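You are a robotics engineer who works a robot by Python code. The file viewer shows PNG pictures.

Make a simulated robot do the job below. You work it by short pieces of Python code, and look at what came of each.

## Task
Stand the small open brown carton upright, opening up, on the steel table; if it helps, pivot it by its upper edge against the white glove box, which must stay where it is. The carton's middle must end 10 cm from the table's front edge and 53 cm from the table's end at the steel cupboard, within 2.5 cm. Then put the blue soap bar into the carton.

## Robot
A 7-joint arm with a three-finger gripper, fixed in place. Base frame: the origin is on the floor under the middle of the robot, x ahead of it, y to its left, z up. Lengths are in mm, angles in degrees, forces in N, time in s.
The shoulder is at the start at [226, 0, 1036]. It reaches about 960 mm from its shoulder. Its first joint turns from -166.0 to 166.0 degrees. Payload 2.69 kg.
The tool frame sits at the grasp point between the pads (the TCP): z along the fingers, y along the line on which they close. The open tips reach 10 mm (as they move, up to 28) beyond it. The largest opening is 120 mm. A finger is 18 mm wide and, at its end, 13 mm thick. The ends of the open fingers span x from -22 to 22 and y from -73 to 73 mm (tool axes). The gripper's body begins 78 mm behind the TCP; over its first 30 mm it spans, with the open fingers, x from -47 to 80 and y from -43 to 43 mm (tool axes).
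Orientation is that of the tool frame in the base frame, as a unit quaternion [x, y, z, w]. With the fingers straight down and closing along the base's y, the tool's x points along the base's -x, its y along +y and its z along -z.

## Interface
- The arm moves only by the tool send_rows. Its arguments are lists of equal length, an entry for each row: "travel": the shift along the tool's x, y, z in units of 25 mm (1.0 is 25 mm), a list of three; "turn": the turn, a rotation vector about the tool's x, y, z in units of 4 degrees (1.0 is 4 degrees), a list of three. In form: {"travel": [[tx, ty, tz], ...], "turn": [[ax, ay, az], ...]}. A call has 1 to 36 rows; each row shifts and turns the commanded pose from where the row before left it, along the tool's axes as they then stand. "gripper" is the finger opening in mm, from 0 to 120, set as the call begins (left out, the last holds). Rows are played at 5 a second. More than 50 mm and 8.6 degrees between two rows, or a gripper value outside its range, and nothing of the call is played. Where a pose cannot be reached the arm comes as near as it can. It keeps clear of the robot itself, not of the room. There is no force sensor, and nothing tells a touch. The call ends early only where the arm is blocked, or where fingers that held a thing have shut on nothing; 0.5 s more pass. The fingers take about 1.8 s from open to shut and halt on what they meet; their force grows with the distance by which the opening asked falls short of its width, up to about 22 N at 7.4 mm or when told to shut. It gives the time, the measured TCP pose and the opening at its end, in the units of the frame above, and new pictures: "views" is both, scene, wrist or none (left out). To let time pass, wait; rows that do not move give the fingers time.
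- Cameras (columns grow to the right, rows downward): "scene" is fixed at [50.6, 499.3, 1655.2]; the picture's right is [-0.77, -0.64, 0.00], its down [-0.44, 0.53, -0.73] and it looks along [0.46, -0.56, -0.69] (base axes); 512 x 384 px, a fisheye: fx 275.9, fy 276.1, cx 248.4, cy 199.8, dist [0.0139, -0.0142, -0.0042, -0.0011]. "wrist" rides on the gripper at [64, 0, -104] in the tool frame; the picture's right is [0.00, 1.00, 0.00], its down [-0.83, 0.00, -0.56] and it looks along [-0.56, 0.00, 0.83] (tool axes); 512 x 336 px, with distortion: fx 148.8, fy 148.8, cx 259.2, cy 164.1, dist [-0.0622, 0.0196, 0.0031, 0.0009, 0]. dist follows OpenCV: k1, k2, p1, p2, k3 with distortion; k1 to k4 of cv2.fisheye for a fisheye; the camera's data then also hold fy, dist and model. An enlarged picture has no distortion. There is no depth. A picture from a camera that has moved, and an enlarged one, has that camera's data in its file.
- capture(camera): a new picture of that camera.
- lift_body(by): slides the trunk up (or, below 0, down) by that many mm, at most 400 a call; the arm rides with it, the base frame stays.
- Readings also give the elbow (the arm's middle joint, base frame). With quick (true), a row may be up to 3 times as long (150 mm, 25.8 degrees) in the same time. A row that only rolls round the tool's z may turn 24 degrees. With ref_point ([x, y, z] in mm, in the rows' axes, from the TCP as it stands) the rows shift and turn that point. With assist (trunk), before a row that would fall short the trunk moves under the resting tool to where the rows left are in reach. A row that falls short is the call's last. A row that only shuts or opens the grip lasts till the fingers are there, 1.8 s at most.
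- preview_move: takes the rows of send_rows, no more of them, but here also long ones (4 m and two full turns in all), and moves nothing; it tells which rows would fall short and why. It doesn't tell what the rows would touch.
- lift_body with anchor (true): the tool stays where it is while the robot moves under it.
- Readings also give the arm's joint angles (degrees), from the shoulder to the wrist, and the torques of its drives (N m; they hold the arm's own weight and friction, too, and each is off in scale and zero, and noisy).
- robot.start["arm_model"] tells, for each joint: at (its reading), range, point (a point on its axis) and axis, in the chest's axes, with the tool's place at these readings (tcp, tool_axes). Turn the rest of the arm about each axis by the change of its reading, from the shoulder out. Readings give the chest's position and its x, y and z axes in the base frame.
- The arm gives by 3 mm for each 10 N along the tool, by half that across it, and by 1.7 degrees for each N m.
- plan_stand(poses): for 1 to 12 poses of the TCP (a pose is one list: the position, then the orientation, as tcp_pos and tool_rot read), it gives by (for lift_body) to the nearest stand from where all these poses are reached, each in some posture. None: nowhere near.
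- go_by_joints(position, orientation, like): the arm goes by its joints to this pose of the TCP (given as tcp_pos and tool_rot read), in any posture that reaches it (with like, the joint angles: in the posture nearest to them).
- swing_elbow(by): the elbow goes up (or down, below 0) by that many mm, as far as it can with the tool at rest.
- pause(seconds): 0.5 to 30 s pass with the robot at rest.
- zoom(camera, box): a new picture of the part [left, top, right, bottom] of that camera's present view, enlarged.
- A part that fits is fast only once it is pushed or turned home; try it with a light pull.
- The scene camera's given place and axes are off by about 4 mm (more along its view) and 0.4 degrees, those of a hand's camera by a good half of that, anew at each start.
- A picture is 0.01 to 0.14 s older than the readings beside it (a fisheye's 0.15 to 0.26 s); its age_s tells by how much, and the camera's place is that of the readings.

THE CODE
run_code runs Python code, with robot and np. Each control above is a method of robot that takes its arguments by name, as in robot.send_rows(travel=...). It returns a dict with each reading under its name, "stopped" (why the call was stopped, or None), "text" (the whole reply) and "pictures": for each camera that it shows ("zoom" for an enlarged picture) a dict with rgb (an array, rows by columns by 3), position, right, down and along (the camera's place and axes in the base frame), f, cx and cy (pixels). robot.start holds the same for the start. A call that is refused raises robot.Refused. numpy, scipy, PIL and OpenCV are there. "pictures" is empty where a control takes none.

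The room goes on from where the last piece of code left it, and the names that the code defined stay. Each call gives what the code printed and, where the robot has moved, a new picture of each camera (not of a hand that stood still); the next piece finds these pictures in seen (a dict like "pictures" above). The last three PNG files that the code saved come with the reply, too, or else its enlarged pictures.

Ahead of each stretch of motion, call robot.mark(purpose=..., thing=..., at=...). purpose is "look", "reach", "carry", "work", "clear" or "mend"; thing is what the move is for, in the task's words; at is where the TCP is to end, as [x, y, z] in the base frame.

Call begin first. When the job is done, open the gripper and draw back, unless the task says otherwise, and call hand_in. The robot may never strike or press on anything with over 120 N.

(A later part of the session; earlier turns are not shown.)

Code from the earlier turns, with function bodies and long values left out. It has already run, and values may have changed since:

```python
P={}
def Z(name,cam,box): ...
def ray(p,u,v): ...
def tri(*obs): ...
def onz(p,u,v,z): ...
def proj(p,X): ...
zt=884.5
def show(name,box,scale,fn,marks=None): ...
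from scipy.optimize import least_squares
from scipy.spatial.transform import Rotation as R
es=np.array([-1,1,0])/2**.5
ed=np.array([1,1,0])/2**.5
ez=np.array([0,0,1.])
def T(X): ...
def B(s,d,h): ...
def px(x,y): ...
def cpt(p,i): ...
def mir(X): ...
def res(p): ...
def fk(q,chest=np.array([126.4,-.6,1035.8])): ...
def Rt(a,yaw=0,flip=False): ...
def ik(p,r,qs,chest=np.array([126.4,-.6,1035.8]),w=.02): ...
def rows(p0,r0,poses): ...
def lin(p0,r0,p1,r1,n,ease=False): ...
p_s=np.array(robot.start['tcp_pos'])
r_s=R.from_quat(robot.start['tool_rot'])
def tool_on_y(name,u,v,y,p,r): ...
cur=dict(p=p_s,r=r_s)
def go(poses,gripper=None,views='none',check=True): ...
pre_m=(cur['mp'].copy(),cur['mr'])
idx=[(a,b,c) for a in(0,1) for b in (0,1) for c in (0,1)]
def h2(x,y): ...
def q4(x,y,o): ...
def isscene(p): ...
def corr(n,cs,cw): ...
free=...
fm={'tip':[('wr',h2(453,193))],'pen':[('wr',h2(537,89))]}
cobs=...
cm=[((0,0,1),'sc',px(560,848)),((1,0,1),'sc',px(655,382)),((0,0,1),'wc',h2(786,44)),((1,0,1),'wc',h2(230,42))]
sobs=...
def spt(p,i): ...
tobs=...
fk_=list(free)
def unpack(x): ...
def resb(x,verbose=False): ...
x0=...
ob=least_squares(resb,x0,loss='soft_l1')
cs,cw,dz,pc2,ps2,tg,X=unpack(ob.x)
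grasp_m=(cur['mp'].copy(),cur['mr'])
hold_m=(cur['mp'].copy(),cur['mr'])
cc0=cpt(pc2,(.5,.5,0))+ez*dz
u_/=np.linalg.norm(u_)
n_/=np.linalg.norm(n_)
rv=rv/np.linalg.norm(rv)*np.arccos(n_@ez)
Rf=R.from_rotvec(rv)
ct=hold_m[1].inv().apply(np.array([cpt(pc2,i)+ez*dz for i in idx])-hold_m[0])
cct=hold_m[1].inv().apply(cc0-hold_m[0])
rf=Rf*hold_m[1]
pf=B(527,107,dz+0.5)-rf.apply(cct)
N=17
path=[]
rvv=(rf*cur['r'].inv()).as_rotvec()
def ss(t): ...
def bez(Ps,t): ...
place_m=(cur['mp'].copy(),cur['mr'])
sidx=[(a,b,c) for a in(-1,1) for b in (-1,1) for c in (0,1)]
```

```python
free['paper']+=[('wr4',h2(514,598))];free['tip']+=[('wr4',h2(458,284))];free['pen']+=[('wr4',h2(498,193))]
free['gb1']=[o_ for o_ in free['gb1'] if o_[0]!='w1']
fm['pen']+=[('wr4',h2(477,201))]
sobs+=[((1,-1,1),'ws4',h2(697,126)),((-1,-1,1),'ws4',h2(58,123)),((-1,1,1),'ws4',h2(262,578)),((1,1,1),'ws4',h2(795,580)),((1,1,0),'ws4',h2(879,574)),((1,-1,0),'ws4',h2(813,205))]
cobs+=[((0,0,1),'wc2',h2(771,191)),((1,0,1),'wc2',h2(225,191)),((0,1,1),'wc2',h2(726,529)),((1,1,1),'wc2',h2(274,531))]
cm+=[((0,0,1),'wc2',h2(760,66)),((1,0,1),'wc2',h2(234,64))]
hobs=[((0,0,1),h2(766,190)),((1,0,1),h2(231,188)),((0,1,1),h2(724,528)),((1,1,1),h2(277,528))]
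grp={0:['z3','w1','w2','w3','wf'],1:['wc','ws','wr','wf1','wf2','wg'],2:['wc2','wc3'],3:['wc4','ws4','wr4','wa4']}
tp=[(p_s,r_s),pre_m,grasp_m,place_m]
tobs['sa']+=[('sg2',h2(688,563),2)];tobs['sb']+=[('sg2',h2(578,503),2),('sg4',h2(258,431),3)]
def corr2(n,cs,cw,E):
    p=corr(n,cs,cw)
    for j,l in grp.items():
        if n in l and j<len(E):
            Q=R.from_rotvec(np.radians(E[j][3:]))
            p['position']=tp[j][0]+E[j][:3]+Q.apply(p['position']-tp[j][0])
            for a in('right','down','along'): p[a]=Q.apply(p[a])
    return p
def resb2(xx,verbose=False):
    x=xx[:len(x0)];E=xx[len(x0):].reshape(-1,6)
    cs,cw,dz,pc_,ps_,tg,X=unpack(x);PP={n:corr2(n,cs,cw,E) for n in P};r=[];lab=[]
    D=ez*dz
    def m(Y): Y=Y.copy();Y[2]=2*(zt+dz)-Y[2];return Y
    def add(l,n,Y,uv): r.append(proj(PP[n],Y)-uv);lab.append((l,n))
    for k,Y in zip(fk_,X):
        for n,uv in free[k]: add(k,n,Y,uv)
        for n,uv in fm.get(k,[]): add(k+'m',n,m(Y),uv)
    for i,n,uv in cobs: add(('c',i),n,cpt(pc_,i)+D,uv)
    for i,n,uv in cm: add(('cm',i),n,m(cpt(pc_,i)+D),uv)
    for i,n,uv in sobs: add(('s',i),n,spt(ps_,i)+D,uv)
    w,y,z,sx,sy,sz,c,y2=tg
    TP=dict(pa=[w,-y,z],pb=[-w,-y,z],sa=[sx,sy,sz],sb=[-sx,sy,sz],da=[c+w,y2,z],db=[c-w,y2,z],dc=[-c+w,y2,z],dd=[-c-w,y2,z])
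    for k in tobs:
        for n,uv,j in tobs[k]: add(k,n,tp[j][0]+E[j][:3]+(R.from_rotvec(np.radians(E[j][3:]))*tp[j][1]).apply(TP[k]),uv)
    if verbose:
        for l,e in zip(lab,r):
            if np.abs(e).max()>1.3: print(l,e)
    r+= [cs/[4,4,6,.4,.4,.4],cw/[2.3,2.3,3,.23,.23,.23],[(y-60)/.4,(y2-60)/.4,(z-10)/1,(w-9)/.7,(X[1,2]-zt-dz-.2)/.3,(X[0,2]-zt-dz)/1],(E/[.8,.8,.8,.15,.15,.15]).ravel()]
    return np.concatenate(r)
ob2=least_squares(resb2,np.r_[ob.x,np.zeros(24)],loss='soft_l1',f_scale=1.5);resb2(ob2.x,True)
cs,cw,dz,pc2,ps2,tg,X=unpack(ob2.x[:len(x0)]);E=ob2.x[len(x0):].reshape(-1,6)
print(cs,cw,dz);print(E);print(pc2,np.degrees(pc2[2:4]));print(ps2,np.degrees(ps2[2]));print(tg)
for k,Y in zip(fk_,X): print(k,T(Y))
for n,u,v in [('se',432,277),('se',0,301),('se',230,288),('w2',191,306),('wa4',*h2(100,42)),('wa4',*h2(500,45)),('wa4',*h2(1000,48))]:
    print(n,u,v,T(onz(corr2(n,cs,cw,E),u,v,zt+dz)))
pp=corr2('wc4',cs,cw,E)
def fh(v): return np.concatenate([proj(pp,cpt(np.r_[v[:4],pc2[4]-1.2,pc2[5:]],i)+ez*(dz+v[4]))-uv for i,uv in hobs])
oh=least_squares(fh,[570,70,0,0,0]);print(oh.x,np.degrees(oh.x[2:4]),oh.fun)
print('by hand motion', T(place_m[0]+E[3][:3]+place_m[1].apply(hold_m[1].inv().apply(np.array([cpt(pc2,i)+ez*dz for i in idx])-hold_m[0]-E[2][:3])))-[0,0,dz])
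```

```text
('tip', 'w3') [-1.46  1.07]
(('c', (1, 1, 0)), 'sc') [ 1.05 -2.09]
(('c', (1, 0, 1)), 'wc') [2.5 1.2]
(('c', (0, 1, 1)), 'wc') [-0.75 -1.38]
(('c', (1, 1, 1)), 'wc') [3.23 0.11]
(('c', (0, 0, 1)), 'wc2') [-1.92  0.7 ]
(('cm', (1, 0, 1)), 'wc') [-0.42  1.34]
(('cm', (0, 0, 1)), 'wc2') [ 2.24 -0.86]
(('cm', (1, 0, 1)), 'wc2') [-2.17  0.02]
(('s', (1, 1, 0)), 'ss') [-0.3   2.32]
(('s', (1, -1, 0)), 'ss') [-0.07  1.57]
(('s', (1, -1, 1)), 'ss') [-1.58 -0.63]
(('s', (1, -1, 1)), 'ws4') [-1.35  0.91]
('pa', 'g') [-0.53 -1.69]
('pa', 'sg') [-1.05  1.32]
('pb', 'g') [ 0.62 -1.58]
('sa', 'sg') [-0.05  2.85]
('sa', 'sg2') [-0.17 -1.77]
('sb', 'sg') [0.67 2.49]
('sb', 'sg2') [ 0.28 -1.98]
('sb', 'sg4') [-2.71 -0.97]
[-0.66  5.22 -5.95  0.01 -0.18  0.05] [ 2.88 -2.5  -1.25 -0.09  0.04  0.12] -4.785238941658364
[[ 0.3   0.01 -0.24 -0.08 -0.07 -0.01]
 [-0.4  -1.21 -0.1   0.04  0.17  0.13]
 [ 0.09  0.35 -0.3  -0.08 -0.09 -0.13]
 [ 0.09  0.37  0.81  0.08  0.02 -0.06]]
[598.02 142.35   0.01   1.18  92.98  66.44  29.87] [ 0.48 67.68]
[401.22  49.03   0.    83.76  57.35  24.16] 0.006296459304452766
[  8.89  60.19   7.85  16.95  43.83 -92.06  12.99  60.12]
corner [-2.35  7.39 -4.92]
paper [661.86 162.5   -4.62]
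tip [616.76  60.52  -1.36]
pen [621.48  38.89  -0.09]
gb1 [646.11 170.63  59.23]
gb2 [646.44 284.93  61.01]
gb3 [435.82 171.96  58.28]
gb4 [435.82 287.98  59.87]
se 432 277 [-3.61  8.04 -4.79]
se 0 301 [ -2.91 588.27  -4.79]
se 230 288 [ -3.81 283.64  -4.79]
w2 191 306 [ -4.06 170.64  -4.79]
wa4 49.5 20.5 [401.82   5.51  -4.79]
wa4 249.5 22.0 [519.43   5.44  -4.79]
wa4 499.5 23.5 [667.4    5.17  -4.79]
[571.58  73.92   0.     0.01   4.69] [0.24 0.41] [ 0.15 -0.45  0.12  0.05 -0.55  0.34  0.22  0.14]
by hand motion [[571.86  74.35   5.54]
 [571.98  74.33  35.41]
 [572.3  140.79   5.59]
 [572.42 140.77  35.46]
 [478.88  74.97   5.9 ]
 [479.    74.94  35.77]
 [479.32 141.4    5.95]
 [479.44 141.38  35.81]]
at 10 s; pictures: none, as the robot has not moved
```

```python
pf2=cur['p']+1.2*es-1.5*ed-4.8*ez
robot.mark(purpose='carry',thing='small open brown carton',at=pf2.tolist())
o=go(lin(cur['p'],cur['r'],pf2,cur['r'],2))
Z('wc5','wrist',[160,75,360,225])
robot.mark(purpose='clear',thing='small open brown carton',at=(pf2+ez*32).tolist())
o=go([(cur['p'],cur['r'])],gripper=107,check=False)
Z('wc6','wrist',[160,75,360,225]);rel_m=(cur['mp'].copy(),cur['mr'])
ps_pre=B(ps2[0],ps2[1],dz+62);r0_=Rt(0,0)
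p0=cur['p'];rr0=cur['r'];rvv=(r0_*rr0.inv()).as_rotvec()
p1=p0+ez*26
path=[(p0+ez*7,rr0),(p0+ez*16,rr0),(p1,rr0)]
N=10
for k in range(1,N+1):
    t=k/N
    path.append((bez([p1,p1+ez*36,ps_pre+ez*30,ps_pre],t),R.from_rotvec(rvv*ss(t*1.2))*rr0))
for p,r in path: print(T(p))
robot.mark(purpose='reach',thing='blue soap bar',at=B(ps2[0],ps2[1],dz+38).tolist())
o=go(path)
soap_m=(cur['mp'].copy(),cur['mr'])
Z('ws7','wrist',[170,35,350,215]);Z('wc7','wrist',[280,80,440,200]);Z('sg7','scene',[125,190,200,265])
show('ws7',(0,0,512,333),2,'a.png',[proj(corr('ws7',cs,cw),spt(ps2,i)+ez*dz) for i in sidx])
show('wc7',(0,0,512,333),2,'b.png');show('sg7',(0,0,512,512),2,'c.png')
```

```text
time: 11.1
tcp_pos: [688.4, 286.0, 907.5]
tool_rot: [-0.381, 0.916, -0.047, -0.116]
grip_width: 92.6
joint angles: [-72.0, 102.1, 90.2, 76.7, 67.0, 101.7, 128.5]
joint torques: [1.31, 17.81, -7.98, -2.2, -0.19, 0.17, 0.02]
elbow: [368.3, 326.6, 1112.9]
joints allow a turn about the tool's z of: [40.0, -310.0]
trunk travel left (down, up): [-613.0, 0.0]
chest position: [126.5, 0.1, 1037.5]
chest axes: [[1.0, 0.0, 0.0001], [0.0, 1.0, 0.0001], [-0.0001, -0.0001, 1.0]]
stopped None T [525.1  108.47  23.  ] err [ 1.31 -0.52  1.58] [ 0.11 -0.1  -0.12] elbow [780.15 -89.17 228.4 ]
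wc5 2.13 times; it has an f, cx and cy of its own {'f': 316.8, 'cx': 254.7, 'cy': 199.5} (333, 512, 3)
time: 11.8
tcp_pos: [688.2, 286.3, 906.1]
tool_rot: [-0.381, 0.916, -0.047, -0.116]
grip_width: 107.3
joint angles: [-72.0, 102.0, 90.3, 76.8, 67.1, 101.6, 128.4]
joint torques: [0.81, 18.79, -9.09, -1.81, -0.29, 0.29, 0.06]
elbow: [368.3, 326.6, 1112.9]
joints allow a turn about the tool's z of: [40.0, -310.0]
trunk travel left (down, up): [-613.0, 0.0]
chest position: [126.6, 0.2, 1037.4]
chest axes: [[1.0, 0.0, 0.0], [0.0, 1.0, 0.0], [0.0, 0.0, 1.0]]
stopped None T [525.45 108.54  21.6 ] err [ 1.11 -0.22  0.18] [ 0.11 -0.1  -0.12] elbow [780.15 -89.17 228.4 ]
wc6 2.13 times; it has an f, cx and cy of its own {'f': 316.8, 'cx': 254.7, 'cy': 199.5} (333, 512, 3)
[526.39 107.91  28.42]
[526.39 107.91  37.42]
[526.39 107.91  47.42]
[522.89 106.26  57.25]
[513.37 101.78  65.14]
[499.35  95.19  71.08]
[482.33  87.18  75.06]
[463.81  78.47  77.07]
[445.28  69.76  77.1 ]
[428.26  61.75  75.13]
[414.24  55.16  71.17]
[404.73  50.68  65.2 ]
[401.22  49.03  57.21]
time: 14.9
tcp_pos: [736.1, 155.9, 942.9]
tool_rot: [-0.383, 0.924, 0.001, -0.002]
grip_width: 107.3
joint angles: [-65.0, 109.3, 87.7, 91.8, 70.5, 91.8, 107.6]
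joint torques: [0.8, 15.87, -9.63, -2.75, -0.06, 0.0, -0.01]
elbow: [401.0, 293.9, 1157.0]
joints allow a turn about the tool's z of: [60.0, -280.0]
trunk travel left (down, up): [-613.0, 0.0]
chest position: [126.9, 1.1, 1036.2]
chest axes: [[1.0, 0.0, 0.0001], [0.0, 1.0, 0.0], [-0.0001, 0.0, 1.0]]
stopped None T [399.37  50.2   58.4 ] err [ 2.13 -0.48  1.19] [0.02 0.26 0.03] elbow [733.91 -89.17 272.5 ]
ws7 1.76 times; it has an f, cx and cy of its own {'f': 261.9, 'cx': 254.9, 'cy': 241.2} (333, 512, 3)
wc7 2.64 times; it has an f, cx and cy of its own {'f': 392.6, 'cx': -21.9, 'cy': 235.5} (333, 512, 3)
sg7 5.97 times; it has an f, cx and cy of its own {'f': 1647.0, 'cx': 803.8, 'cy': 74.9} (512, 512, 3)
at 15 s; pictures: scene, wrist, a.png, b.png, c.png
```

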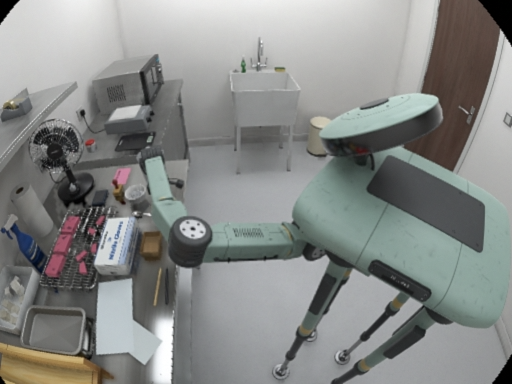

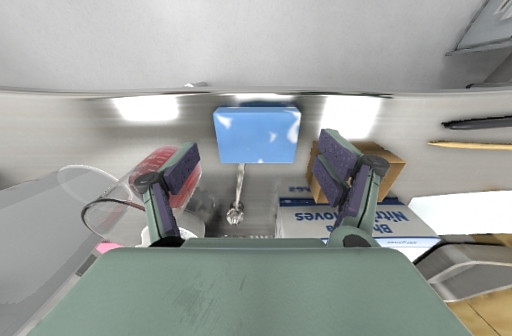

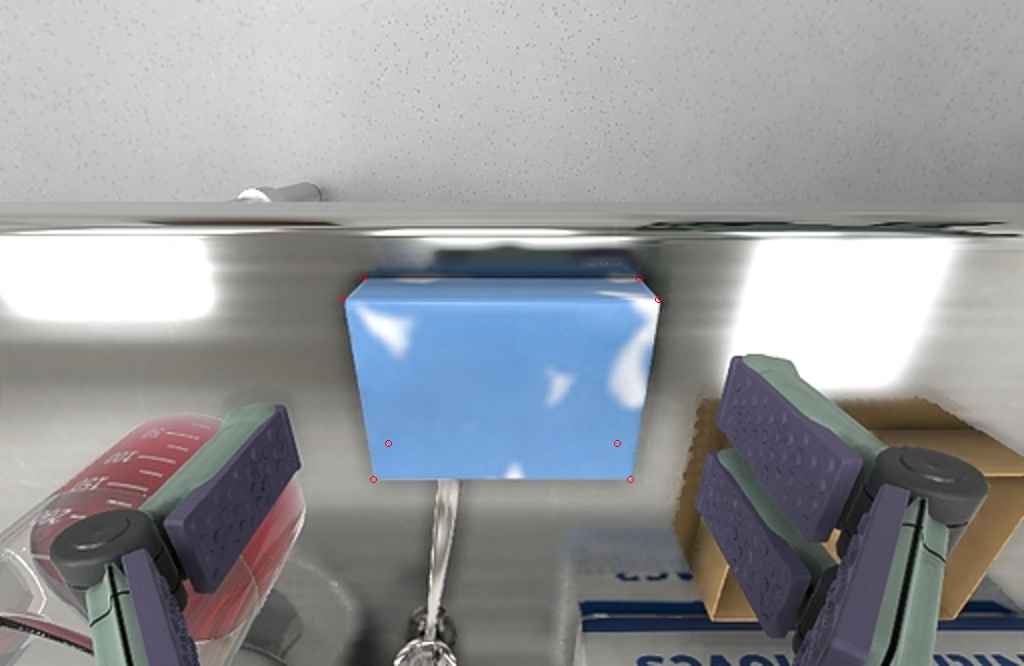

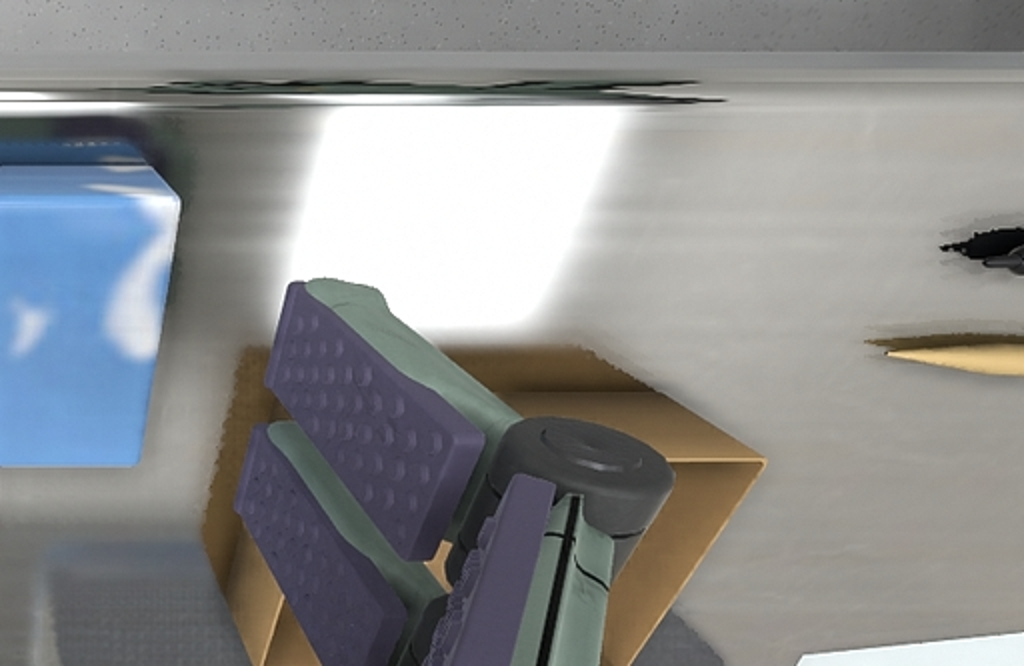

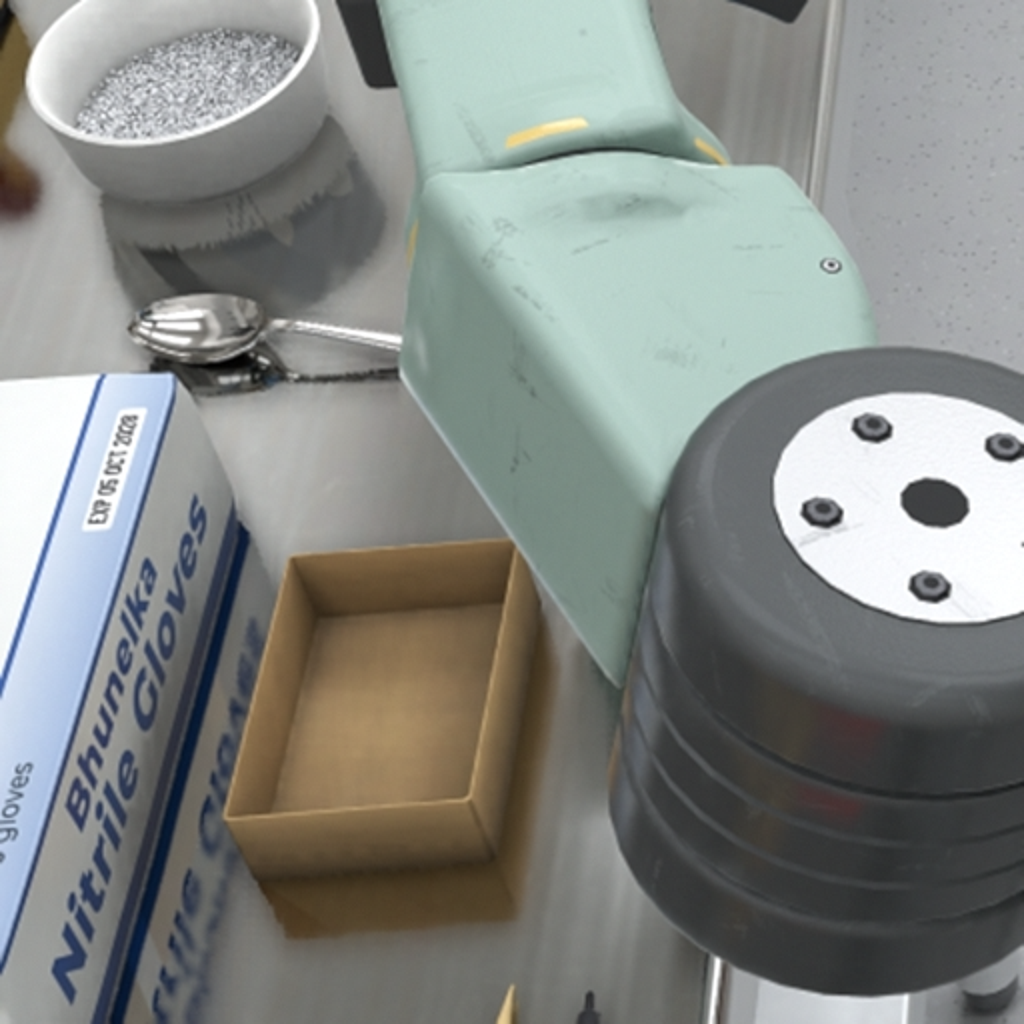

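```python
pp=corr('sg7',cs,cw)
rim=np.array([T(onz(pp,*h2(*uv),zt+dz+pc2[6])) for uv in [(223,819),(471,799),(517,538),(291,555)]]);print(rim,rim.mean(0))
print('wrist',T(onz(corr('wc7',cs,cw),*h2(768,459),zt+dz+pc2[6])),T(onz(corr('ws7',cs,cw),*h2(709,622),zt+dz+pc2[6])))
def ty(n,uv,y,m): return tool_on_y(corr(n,cs,cw),*h2(*uv),y,*m)
print('tip120',ty('wc2',(218,393),-60,grasp_m),ty('wc2',(768,443),60,grasp_m))
print('tip107',ty('ws7',(301,467),-53.6,soap_m),ty('ws7',(695,507),53.6,soap_m))
print('rear120',ty('wc2',(93,560),-60,grasp_m),ty('wc2',(874,612),60,grasp_m))
print('rear107',ty('ws7',(213,591),-53.6,soap_m),ty('ws7',(768,636),53.6,soap_m))
print('rear92',ty('wc4',(207,509),-46.3,place_m),ty('wc4',(769,562),46.3,place_m))
show('wc5',(0,0,512,333),2,'a.png');show('wc6',(0,0,512,333),2,'b.png')
```

```text
[[573.64 138.88  25.08]
 [573.29  72.63  25.08]
 [480.11  73.86  25.08]
 [480.44 138.85  25.08]] [526.87 106.05  25.08]
wrist [573.09  72.15  25.08] [480.01 139.23  25.08]
tip120 [ -9.54 -60.    11.77] [-18.24  60.     5.68]
tip107 [-10.48 -53.6   19.22] [-16.51  53.6    9.02]
rear120 [ -8.19 -60.   -37.09] [-15.33  60.   -40.81]
rear107 [ -7.72 -53.6  -30.56] [-13.41  53.6  -36.65]
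rear92 [ -6.64 -46.3  -26.26] [-14.17  46.3  -30.6 ]
at 15 s; pictures: a.png, b.png
```

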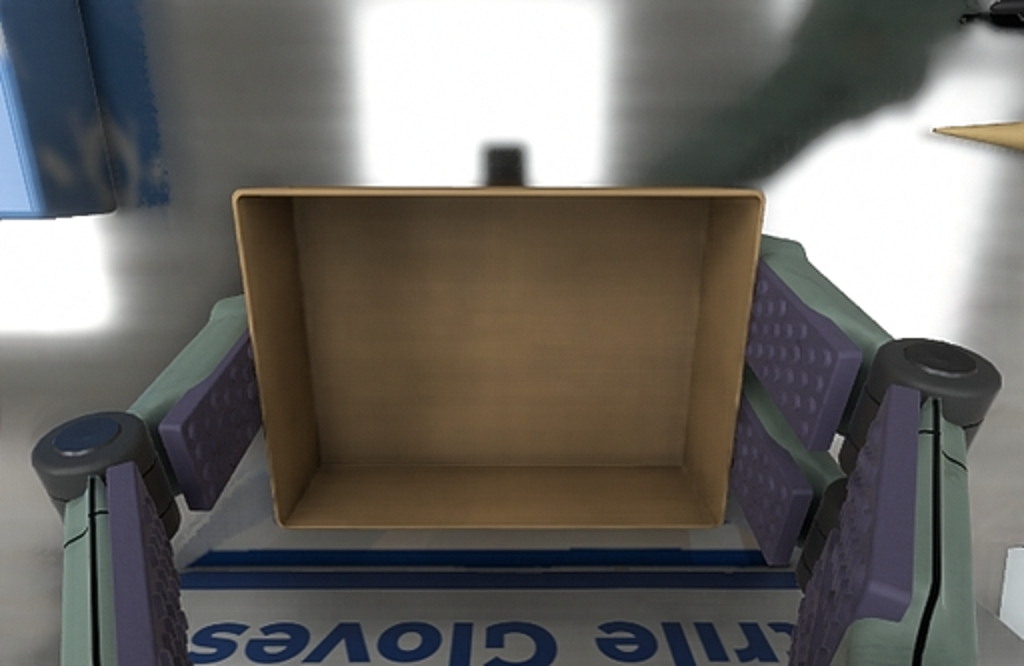

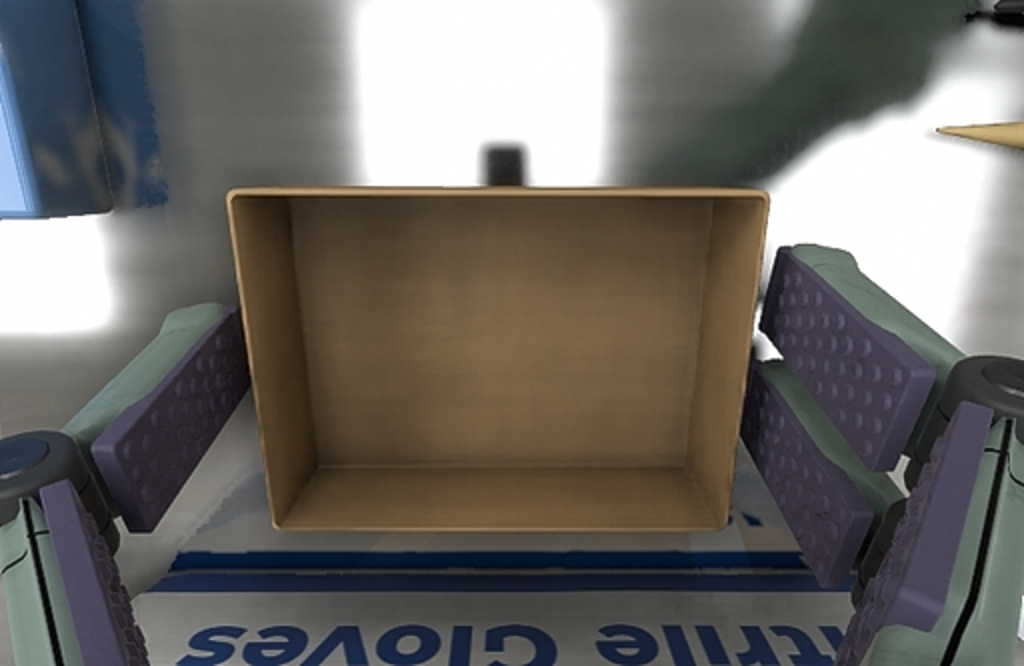

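```python
psg=B(ps2[0]+1.3,ps2[1]-.8,dz+38.2)
robot.mark(purpose='reach',thing='blue soap bar',at=psg.tolist())
o=go(lin(cur['p'],cur['r'],psg,r0_,3,True))
o=go([(cur['p'],cur['r'])],gripper=78,check=False)
sh_m=(cur['mp'].copy(),cur['mr'])
Z('ws8','wrist',[175,95,340,200])
show('ws8',(0,0,512,333),2,'a.png',[proj(corr('ws8',cs,cw),spt(ps2,i)+ez*dz) for i in sidx])
```

```text
time: 15.9
tcp_pos: [732.9, 155.4, 918.1]
tool_rot: [-0.382, 0.924, 0.001, -0.001]
grip_width: 107.3
joint angles: [-65.4, 107.6, 89.3, 93.4, 72.2, 89.8, 106.9]
joint torques: [1.46, 16.59, -9.97, -2.59, -0.01, 0.09, 0.03]
elbow: [405.1, 294.5, 1145.2]
joints allow a turn about the tool's z of: [60.0, -280.0]
trunk travel left (down, up): [-613.0, 0.0]
chest position: [127.1, 1.1, 1036.2]
chest axes: [[1.0, 0.0, -0.0001], [0.0, 1.0, 0.0], [0.0001, 0.0, 1.0]]
stopped None T [401.28  47.59  33.6 ] err [ 0.42 -1.33  0.19] [ 0.06  0.15 -0.08] elbow [731.43 -85.84 260.7 ]
time: 17.2
tcp_pos: [732.8, 155.3, 918.3]
tool_rot: [-0.382, 0.924, 0.0, 0.0]
grip_width: 85.4
joint angles: [-65.4, 107.6, 89.2, 93.5, 72.3, 89.8, 106.9]
joint torques: [1.45, 16.66, -9.36, -3.11, -0.03, 0.18, 0.01]
elbow: [405.1, 294.5, 1145.2]
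joints allow a turn about the tool's z of: [60.0, -280.0]
trunk travel left (down, up): [-613.0, 0.0]
chest position: [127.0, 1.1, 1036.2]
chest axes: [[1.0, 0.0, 0.0], [0.0, 1.0, 0.0], [0.0, 0.0, 1.0]]
stopped None T [401.28  47.45  33.8 ] err [ 0.32 -1.43  0.39] [-0.    0.   -0.08] elbow [731.43 -85.84 260.7 ]
ws8 3.00 times; it has an f, cx and cy of its own {'f': 447.0, 'cx': 261.9, 'cy': 219.3} (333, 512, 3)
at 17 s; pictures: scene, wrist, a.png
```

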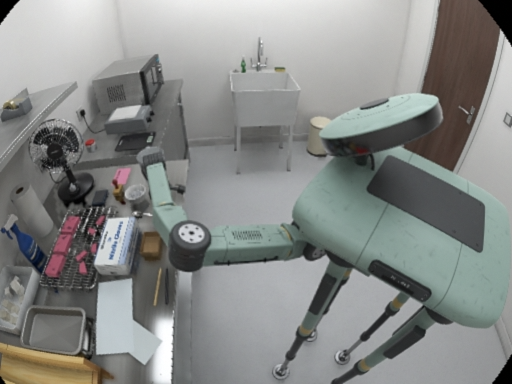

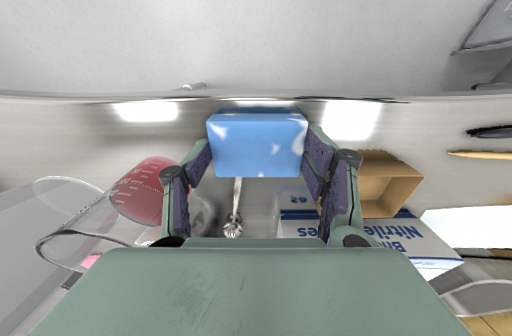

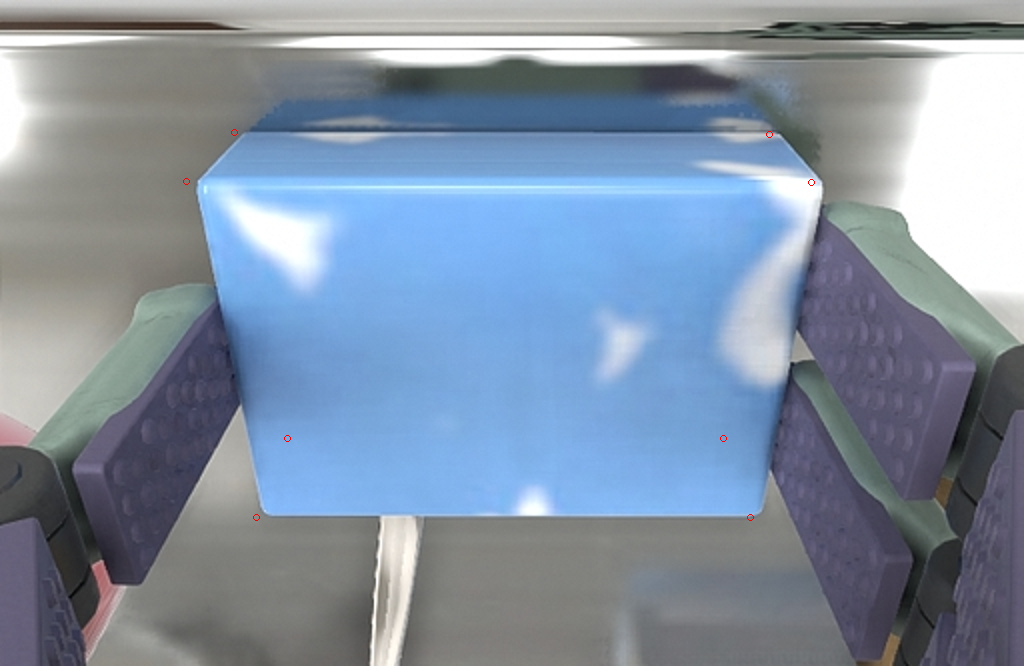

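```python
p0=cur['p'];pov=B(526.7-1.5,105.8-1.6,dz+38.2+36);r1_=Rt(0,.2)
p1=p0+ez*25
path=[(p0+ez*5,r0_),(p0+ez*14,r0_),(p1,r0_)]
N=11
for k in range(1,N+1):
    t=k/N;t=1-(1-t)**1.15
    path.append((bez([p1,p1+ez*34,pov+ez*24,pov],t),Rt(0,.2*t)))
for p,r in path: print(T(p)-[0,0,dz+38.2])
robot.mark(purpose='carry',thing='blue soap bar',at=(pov-ez*20).tolist())
o=go(path)
ov_m=(cur['mp'].copy(),cur['mr'])
Z('ws9','wrist',[175,95,340,200]);Z('sg9','scene',[125,215,180,270])
show('ws9',(0,0,512,333),2,'a.png');show('sg9',(0,0,512,512),2,'b.png')
```

```text
[402.52  48.23   5.  ]
[402.52  48.23  14.  ]
[402.52  48.23  25.  ]
[406.21  49.92  34.53]
[416.    54.38  41.89]
[430.05  60.79  47.2 ]
[446.65  68.37  50.61]
[464.22  76.38  52.27]
[481.34  84.19  52.32]
[496.76  91.22  50.93]
[509.44  97.01  48.29]
[518.59 101.18  44.63]
[523.78 103.55  40.26]
[525.2 104.2  36. ]
time: 19.2
tcp_pos: [708.2, 223.7, 970.6]
tool_rot: [-0.382, 0.924, -0.003, -0.001]
grip_width: 77.4
joint angles: [-72.7, 110.0, 84.4, 90.0, 69.7, 95.1, 115.9]
joint torques: [1.75, 16.34, -9.5, -2.79, 0.01, 0.1, 0.0]
elbow: [359.6, 310.5, 1164.7]
joints allow a turn about the tool's z of: [60.0, -90.0]
trunk travel left (down, up): [-613.0, 1.0]
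chest position: [126.9, 1.2, 1036.2]
chest axes: [[1.0, -0.0001, 0.0001], [0.0001, 1.0, -0.0002], [-0.0001, 0.0002, 1.0]]
stopped in row 9: the held thing left the tool; the commanded pose is now the measured one
stopped stopped in row 9: the held thing left the tool; the commanded pose is now the measured one T [467.04  78.42  86.1 ] err [ 22.89 -59.35  16.69] [-0.36 -0.03 -0.28] elbow [ 774.92 -106.7   280.2 ]
ws9 3.00 times; it has an f, cx and cy of its own {'f': 447.0, 'cx': 261.9, 'cy': 219.3} (333, 512, 3)
sg9 6.92 times; it has an f, cx and cy of its own {'f': 1910.0, 'cx': 964.9, 'cy': -64.0} (512, 512, 3)
at 19 s; pictures: scene, wrist, a.png, b.png
```

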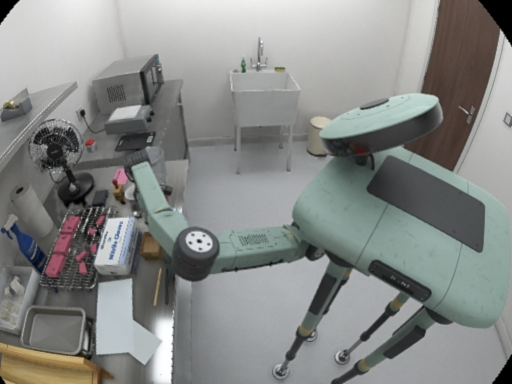

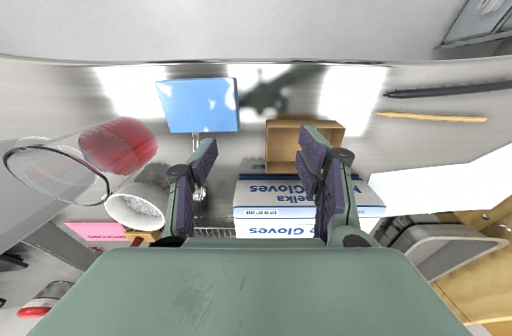

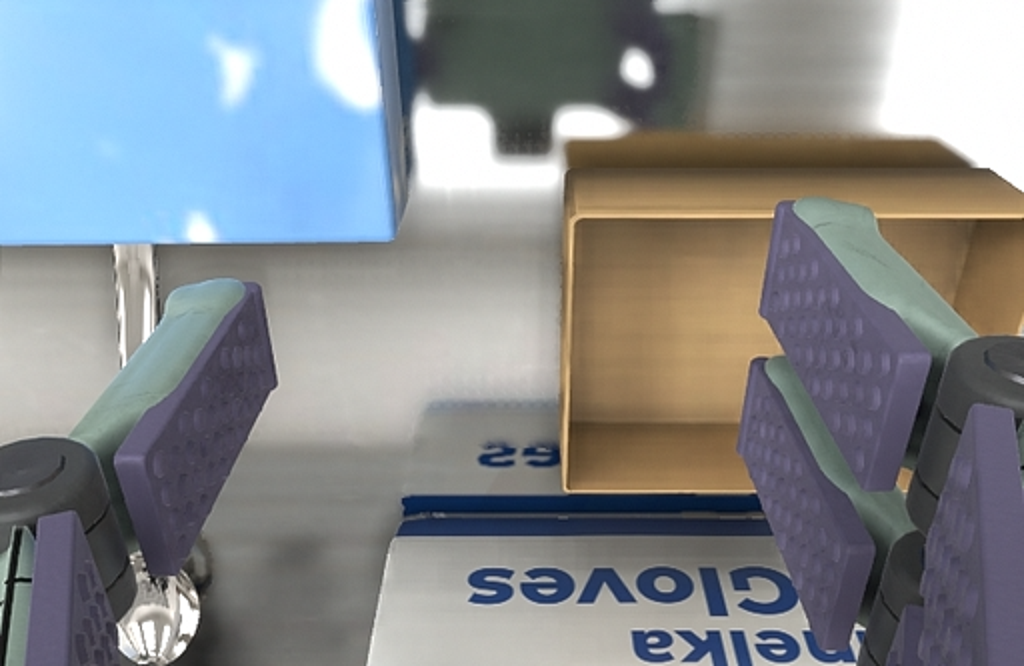

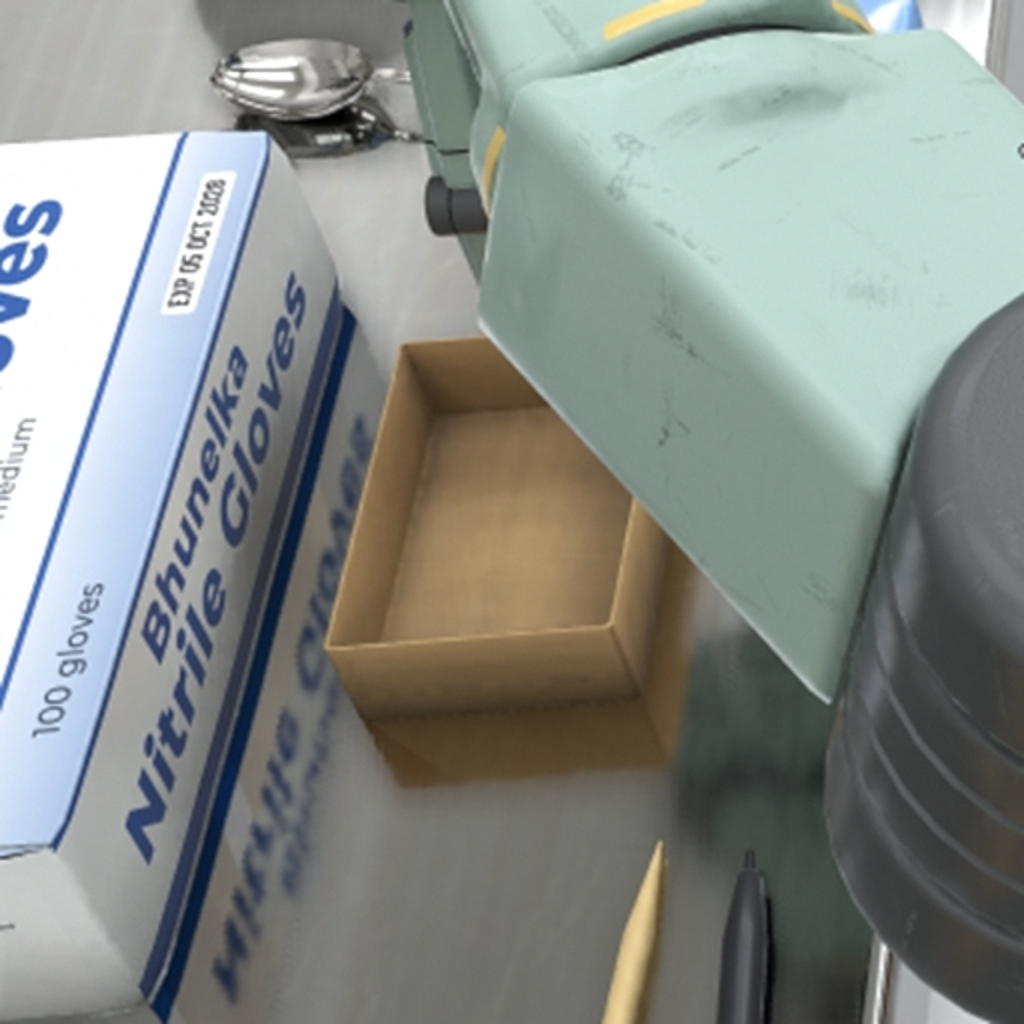

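```python
cur['p'],cur['r']=cur['mp'].copy(),cur['mr']
for l,uv,y in [('L front',(262,285),-38.7),('L back',(278,385),-38.7),('R1',(778,203),38.7),('R2',(760,315),38.7),('R3',(752,358),38.7),('R4',(738,448),38.7),('Lrear',(178,573),-38.7),('Rrear',(826,651),38.7),('Lrf',(143,456),-38.7),('Rrf',(899,353),38.7)]: print(l,ty('ws9',uv,y,ov_m))
for l,uv,y in [('sLf',(196,181),-42.7),('sRf',(824,181),42.7),('sLb',(262,517),-42.7),('sRb',(764,517),42.7),('Lrear',(139,584),-42.7),('Rrear',(860,662),42.7),('Lrf',(103,466),-42.7),('Rrf',(942,362),42.7)]: print(l,ty('ws8',uv,y,sh_m))
Z('ws10','wrist',[145,65,255,145]);Z('wc10','wrist',[255,105,355,185])
show('ws10',(0,0,512,333),2,'a.png',[proj(corr('ws10',cs,cw),spt(ps2,i)+ez*dz) for i in sidx])
show('wc10',(0,0,512,333),2,'b.png',[proj(corr('wc10',cs,cw),B(*x)) for x in rim])
```

```text
L front [  8.13 -38.7   27.64]
L back [ -9.84 -38.7   26.97]
R1 [24.53 38.7  19.53]
R2 [ 7.24 38.7  19.21]
R3 [-0.42 38.7  19.66]
R4 [-17.19  38.7   19.12]
Lrear [ -6.24 -38.7  -23.65]
Rrear [-12.74  38.7  -29.94]
Lrf [ 11.16 -38.7  -24.02]
Rrf [ 26.31  38.7  -28.14]
sLf [ 25.38 -42.7   19.78]
sRf [28.08 42.7  12.19]
sLb [-34.   -42.7   19.02]
sRb [-26.71  42.7   10.12]
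Lrear [ -8.84 -42.7  -25.21]
Rrear [-14.89  42.7  -31.83]
Lrf [  8.24 -42.7  -24.96]
Rrf [ 24.2   42.7  -30.14]
ws10 3.88 times; it has an f, cx and cy of its own {'f': 576.6, 'cx': 497.5, 'cy': 407.0} (333, 512, 3)
wc10 4.03 times; it has an f, cx and cy of its own {'f': 600.4, 'cx': 65.0, 'cy': 247.3} (333, 512, 3)
at 19 s; pictures: a.png, b.png
```

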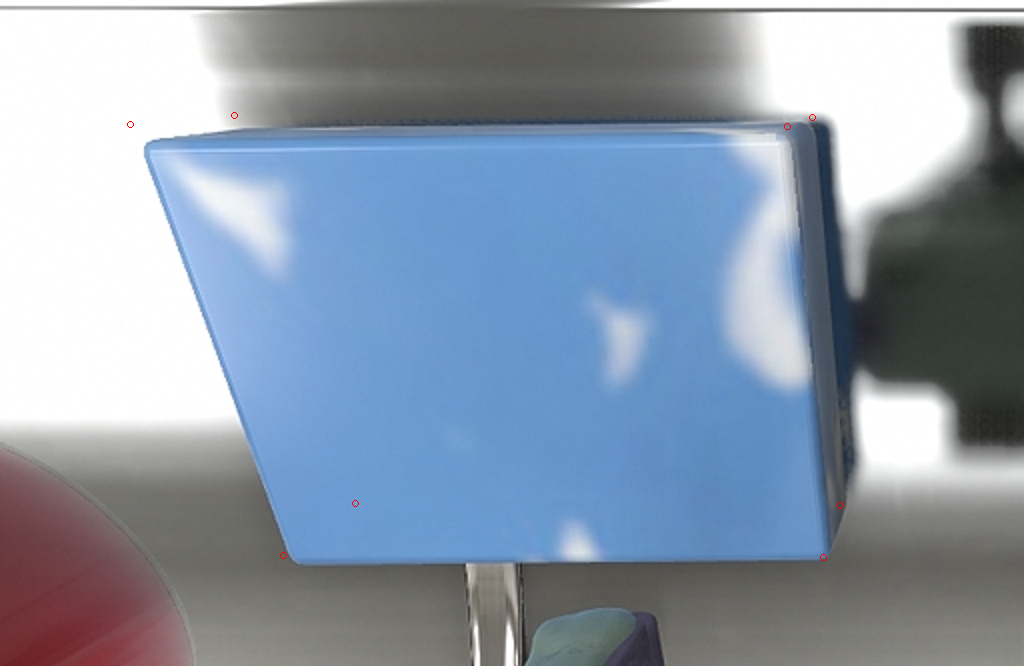

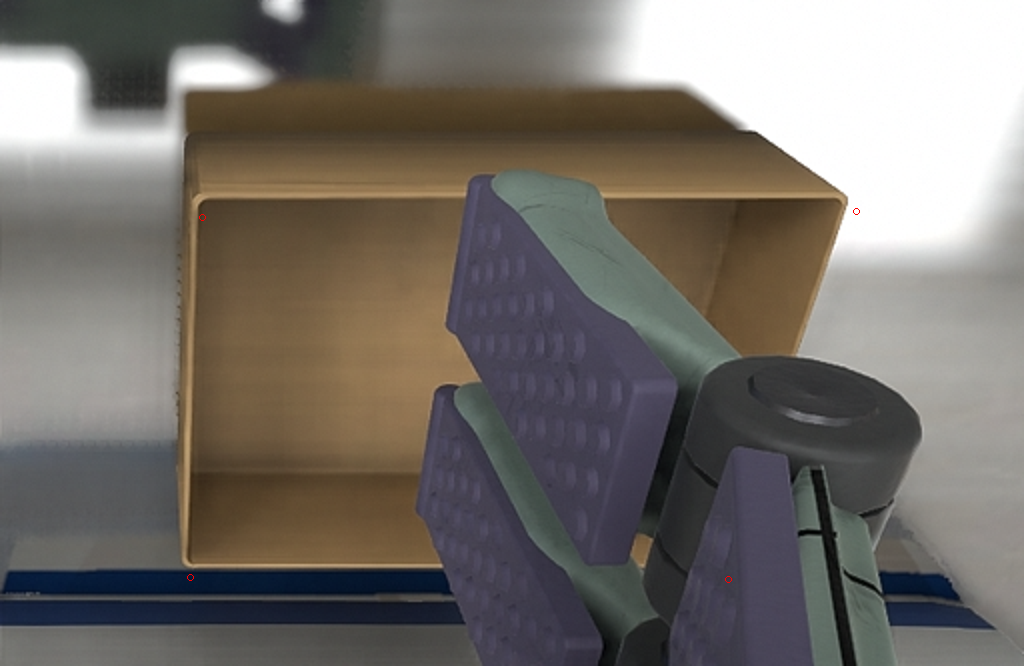

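```python
pp=corr('ws10',cs,cw)
st=np.array([T(onz(pp,*h2(*uv),zt+dz+ps2[5])) for uv in [(142,143),(793,135),(832,561),(293,565)]]);print(st,st.mean(0))
print('edge line',T(onz(pp,*h2(500,8),zt+dz)),T(onz(corr('ws7',cs,cw),*h2(200,236),zt+dz)),T(onz(corr('ws8',cs,cw),*h2(500,49),zt+dz)))
sc_=st.mean(0)
psg=B(sc_[0]-.7,sc_[1]+.5,dz+29.7);p0=cur['p'];rr0=cur['r'];r2_=Rt(0,.5);rvv=(r2_*rr0.inv()).as_rotvec()
N=11;path=[]
for k in range(1,N+1):
    t=ss(k/N)
    top=psg.copy();top[2]=p0[2]
    path.append((bez([p0,.3*p0+.7*top,top-ez*12,psg+ez*25,psg],t),R.from_rotvec(rvv*t)*rr0))
for p,r in path: print(T(p)-[0,0,dz])
robot.mark(purpose='mend',thing='blue soap bar',at=psg.tolist())
o=go(path,gripper=105)
Z('ws11a','wrist',[175,95,340,200])
o=go([(cur['p'],cur['r'])]*2,gripper=74,check=False)
sh_m=(cur['mp'].copy(),cur['mr'])
Z('ws11','wrist',[175,95,340,200])
show('ws11a',(0,0,512,333),2,'a.png');show('ws11',(0,0,512,333),2,'b.png')
```

```text
[[360.02  22.39  19.37]
 [443.74  21.23  19.37]
 [444.39  78.32  19.37]
 [360.34  79.3   19.37]] [402.12  50.31  19.37]
edge line [400.81   7.51  -4.79] [313.54   8.83  -4.79] [400.96   8.05  -4.79]
[458.76  74.93  90.73]
[447.17  70.06  89.84]
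[434.64  64.78  87.6 ]
[423.13  59.94  83.49]
[413.97  56.09  77.32]
[407.63  53.42  69.3 ]
[403.92  51.86  60.05]
[402.17  51.12  50.47]
[401.56  50.87  41.58]
[401.43  50.81  34.38]
[401.42  50.81  29.7 ]
time: 21.8
tcp_pos: [734.6, 159.0, 910.2]
tool_rot: [-0.385, 0.923, -0.002, -0.001]
grip_width: 105.1
joint angles: [-65.5, 106.4, 89.3, 93.6, 73.4, 89.6, 106.4]
joint torques: [0.95, 16.31, -9.64, -2.38, 0.08, 0.04, 0.03]
elbow: [401.3, 297.1, 1137.7]
joints allow a turn about the tool's z of: [60.0, -280.0]
trunk travel left (down, up): [-613.0, 1.0]
chest position: [127.0, 1.1, 1036.2]
chest axes: [[1.0, 0.0, 0.0], [0.0, 1.0, 0.0], [0.0, 0.0, 1.0]]
stopped None T [402.63  51.34  25.7 ] err [-0.48  1.22  0.79] [-0.26  0.02 -0.22] elbow [735.96 -86.69 253.2 ]
ws11a 3.00 times; it has an f, cx and cy of its own {'f': 447.0, 'cx': 261.9, 'cy': 219.3} (333, 512, 3)
time: 23.0
tcp_pos: [734.7, 158.9, 910.3]
tool_rot: [-0.385, 0.923, -0.002, -0.001]
grip_width: 85.4
joint angles: [-65.5, 106.4, 89.3, 93.6, 73.4, 89.6, 106.4]
joint torques: [0.8, 16.55, -9.62, -2.43, 0.01, 0.11, 0.08]
elbow: [401.3, 297.1, 1137.7]
joints allow a turn about the tool's z of: [60.0, -280.0]
trunk travel left (down, up): [-613.0, 1.0]
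chest position: [127.0, 1.1, 1036.2]
chest axes: [[1.0, 0.0, 0.0], [0.0, 1.0, 0.0], [0.0, 0.0, 1.0]]
stopped None T [402.49  51.34  25.8 ] err [-0.38  1.12  0.89] [-0.26  0.02 -0.22] elbow [735.96 -86.69 253.2 ]
ws11 3.00 times; it has an f, cx and cy of its own {'f': 447.0, 'cx': 261.9, 'cy': 219.3} (333, 512, 3)
at 23 s; pictures: scene, wrist, a.png, b.png
```

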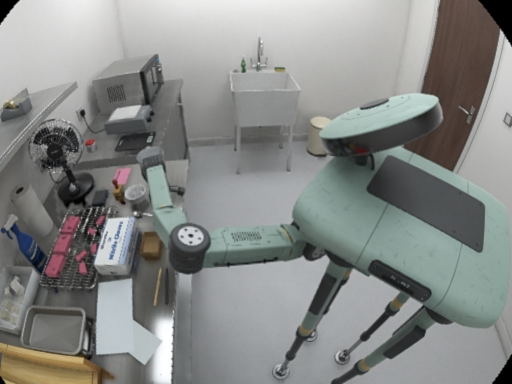

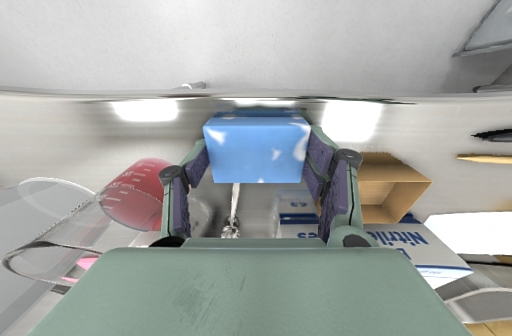

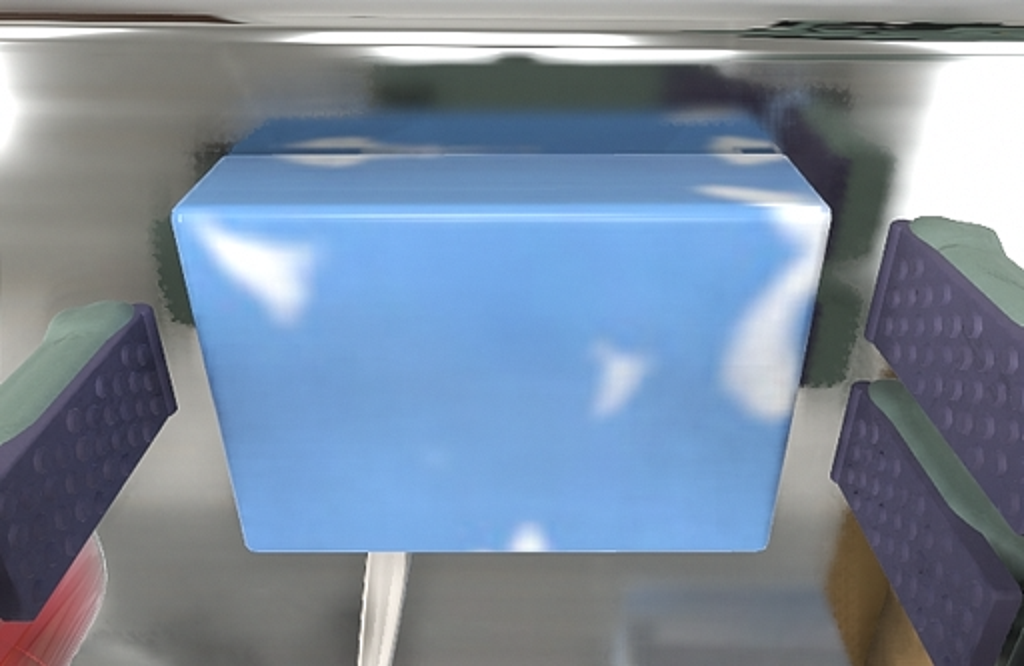

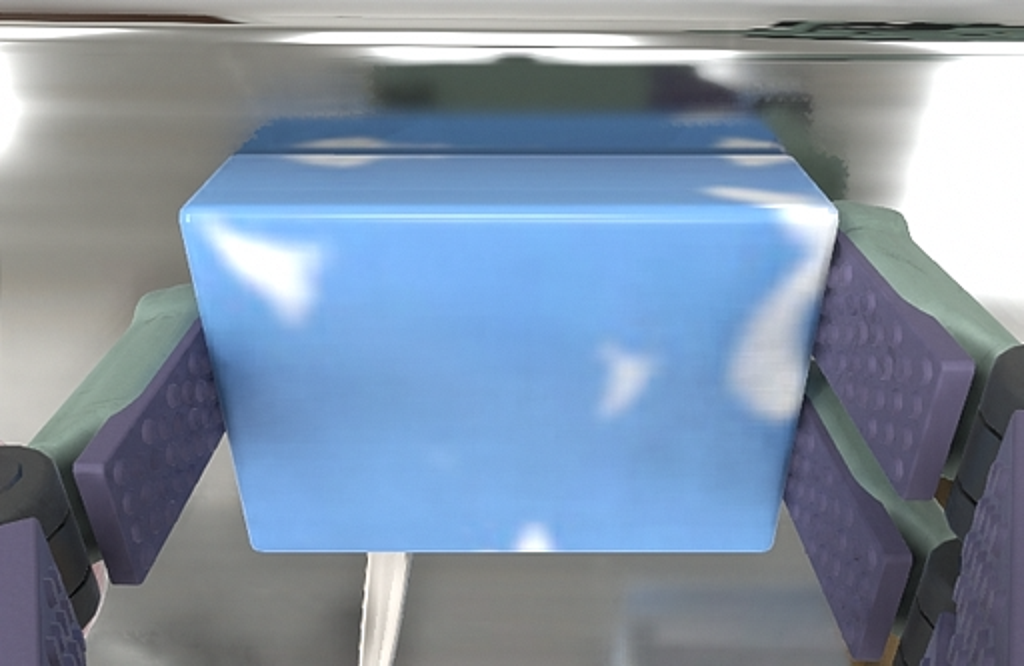

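```python
robot.mark(purpose='carry',thing='blue soap bar',at=B(526,106,dz+53).tolist())
p0=cur['p']
o=go([(p0+ez*h,cur['r']) for h in (2,5,8)],check=False)
Z('ws12','wrist',[175,95,340,200]);show('ws12',(0,0,512,333),2,'a.png')
Z('ws13','wrist',[175,95,340,200]);show('ws13',(0,0,512,333),2,'b.png')
```

```text
time: 24.0
tcp_pos: [735.1, 158.4, 918.7]
tool_rot: [-0.385, 0.923, -0.002, -0.001]
grip_width: 85.4
joint angles: [-65.4, 106.9, 88.7, 93.1, 72.8, 90.3, 106.7]
joint torques: [0.62, 17.14, -10.03, -2.7, 0.03, 0.02, 0.05]
elbow: [401.9, 302.2, 1140.7]
joints allow a turn about the tool's z of: [60.0, -280.0]
trunk travel left (down, up): [-613.0, 1.0]
chest position: [127.0, 1.1, 1036.2]
chest axes: [[1.0, 0.0, 0.0], [0.0, 1.0, 0.0], [0.0, 0.0, 1.0]]
stopped None T [401.85  51.27  34.2 ] err [0.02 0.62 1.29] [-0.26  0.02 -0.22] elbow [739.14 -82.66 256.2 ]
ws12 3.00 times; it has an f, cx and cy of its own {'f': 447.0, 'cx': 261.9, 'cy': 219.3} (333, 512, 3)
ws13 3.00 times; it has an f, cx and cy of its own {'f': 447.0, 'cx': 261.9, 'cy': 219.3} (333, 512, 3)
at 24 s; pictures: scene, wrist, a.png, b.png
```

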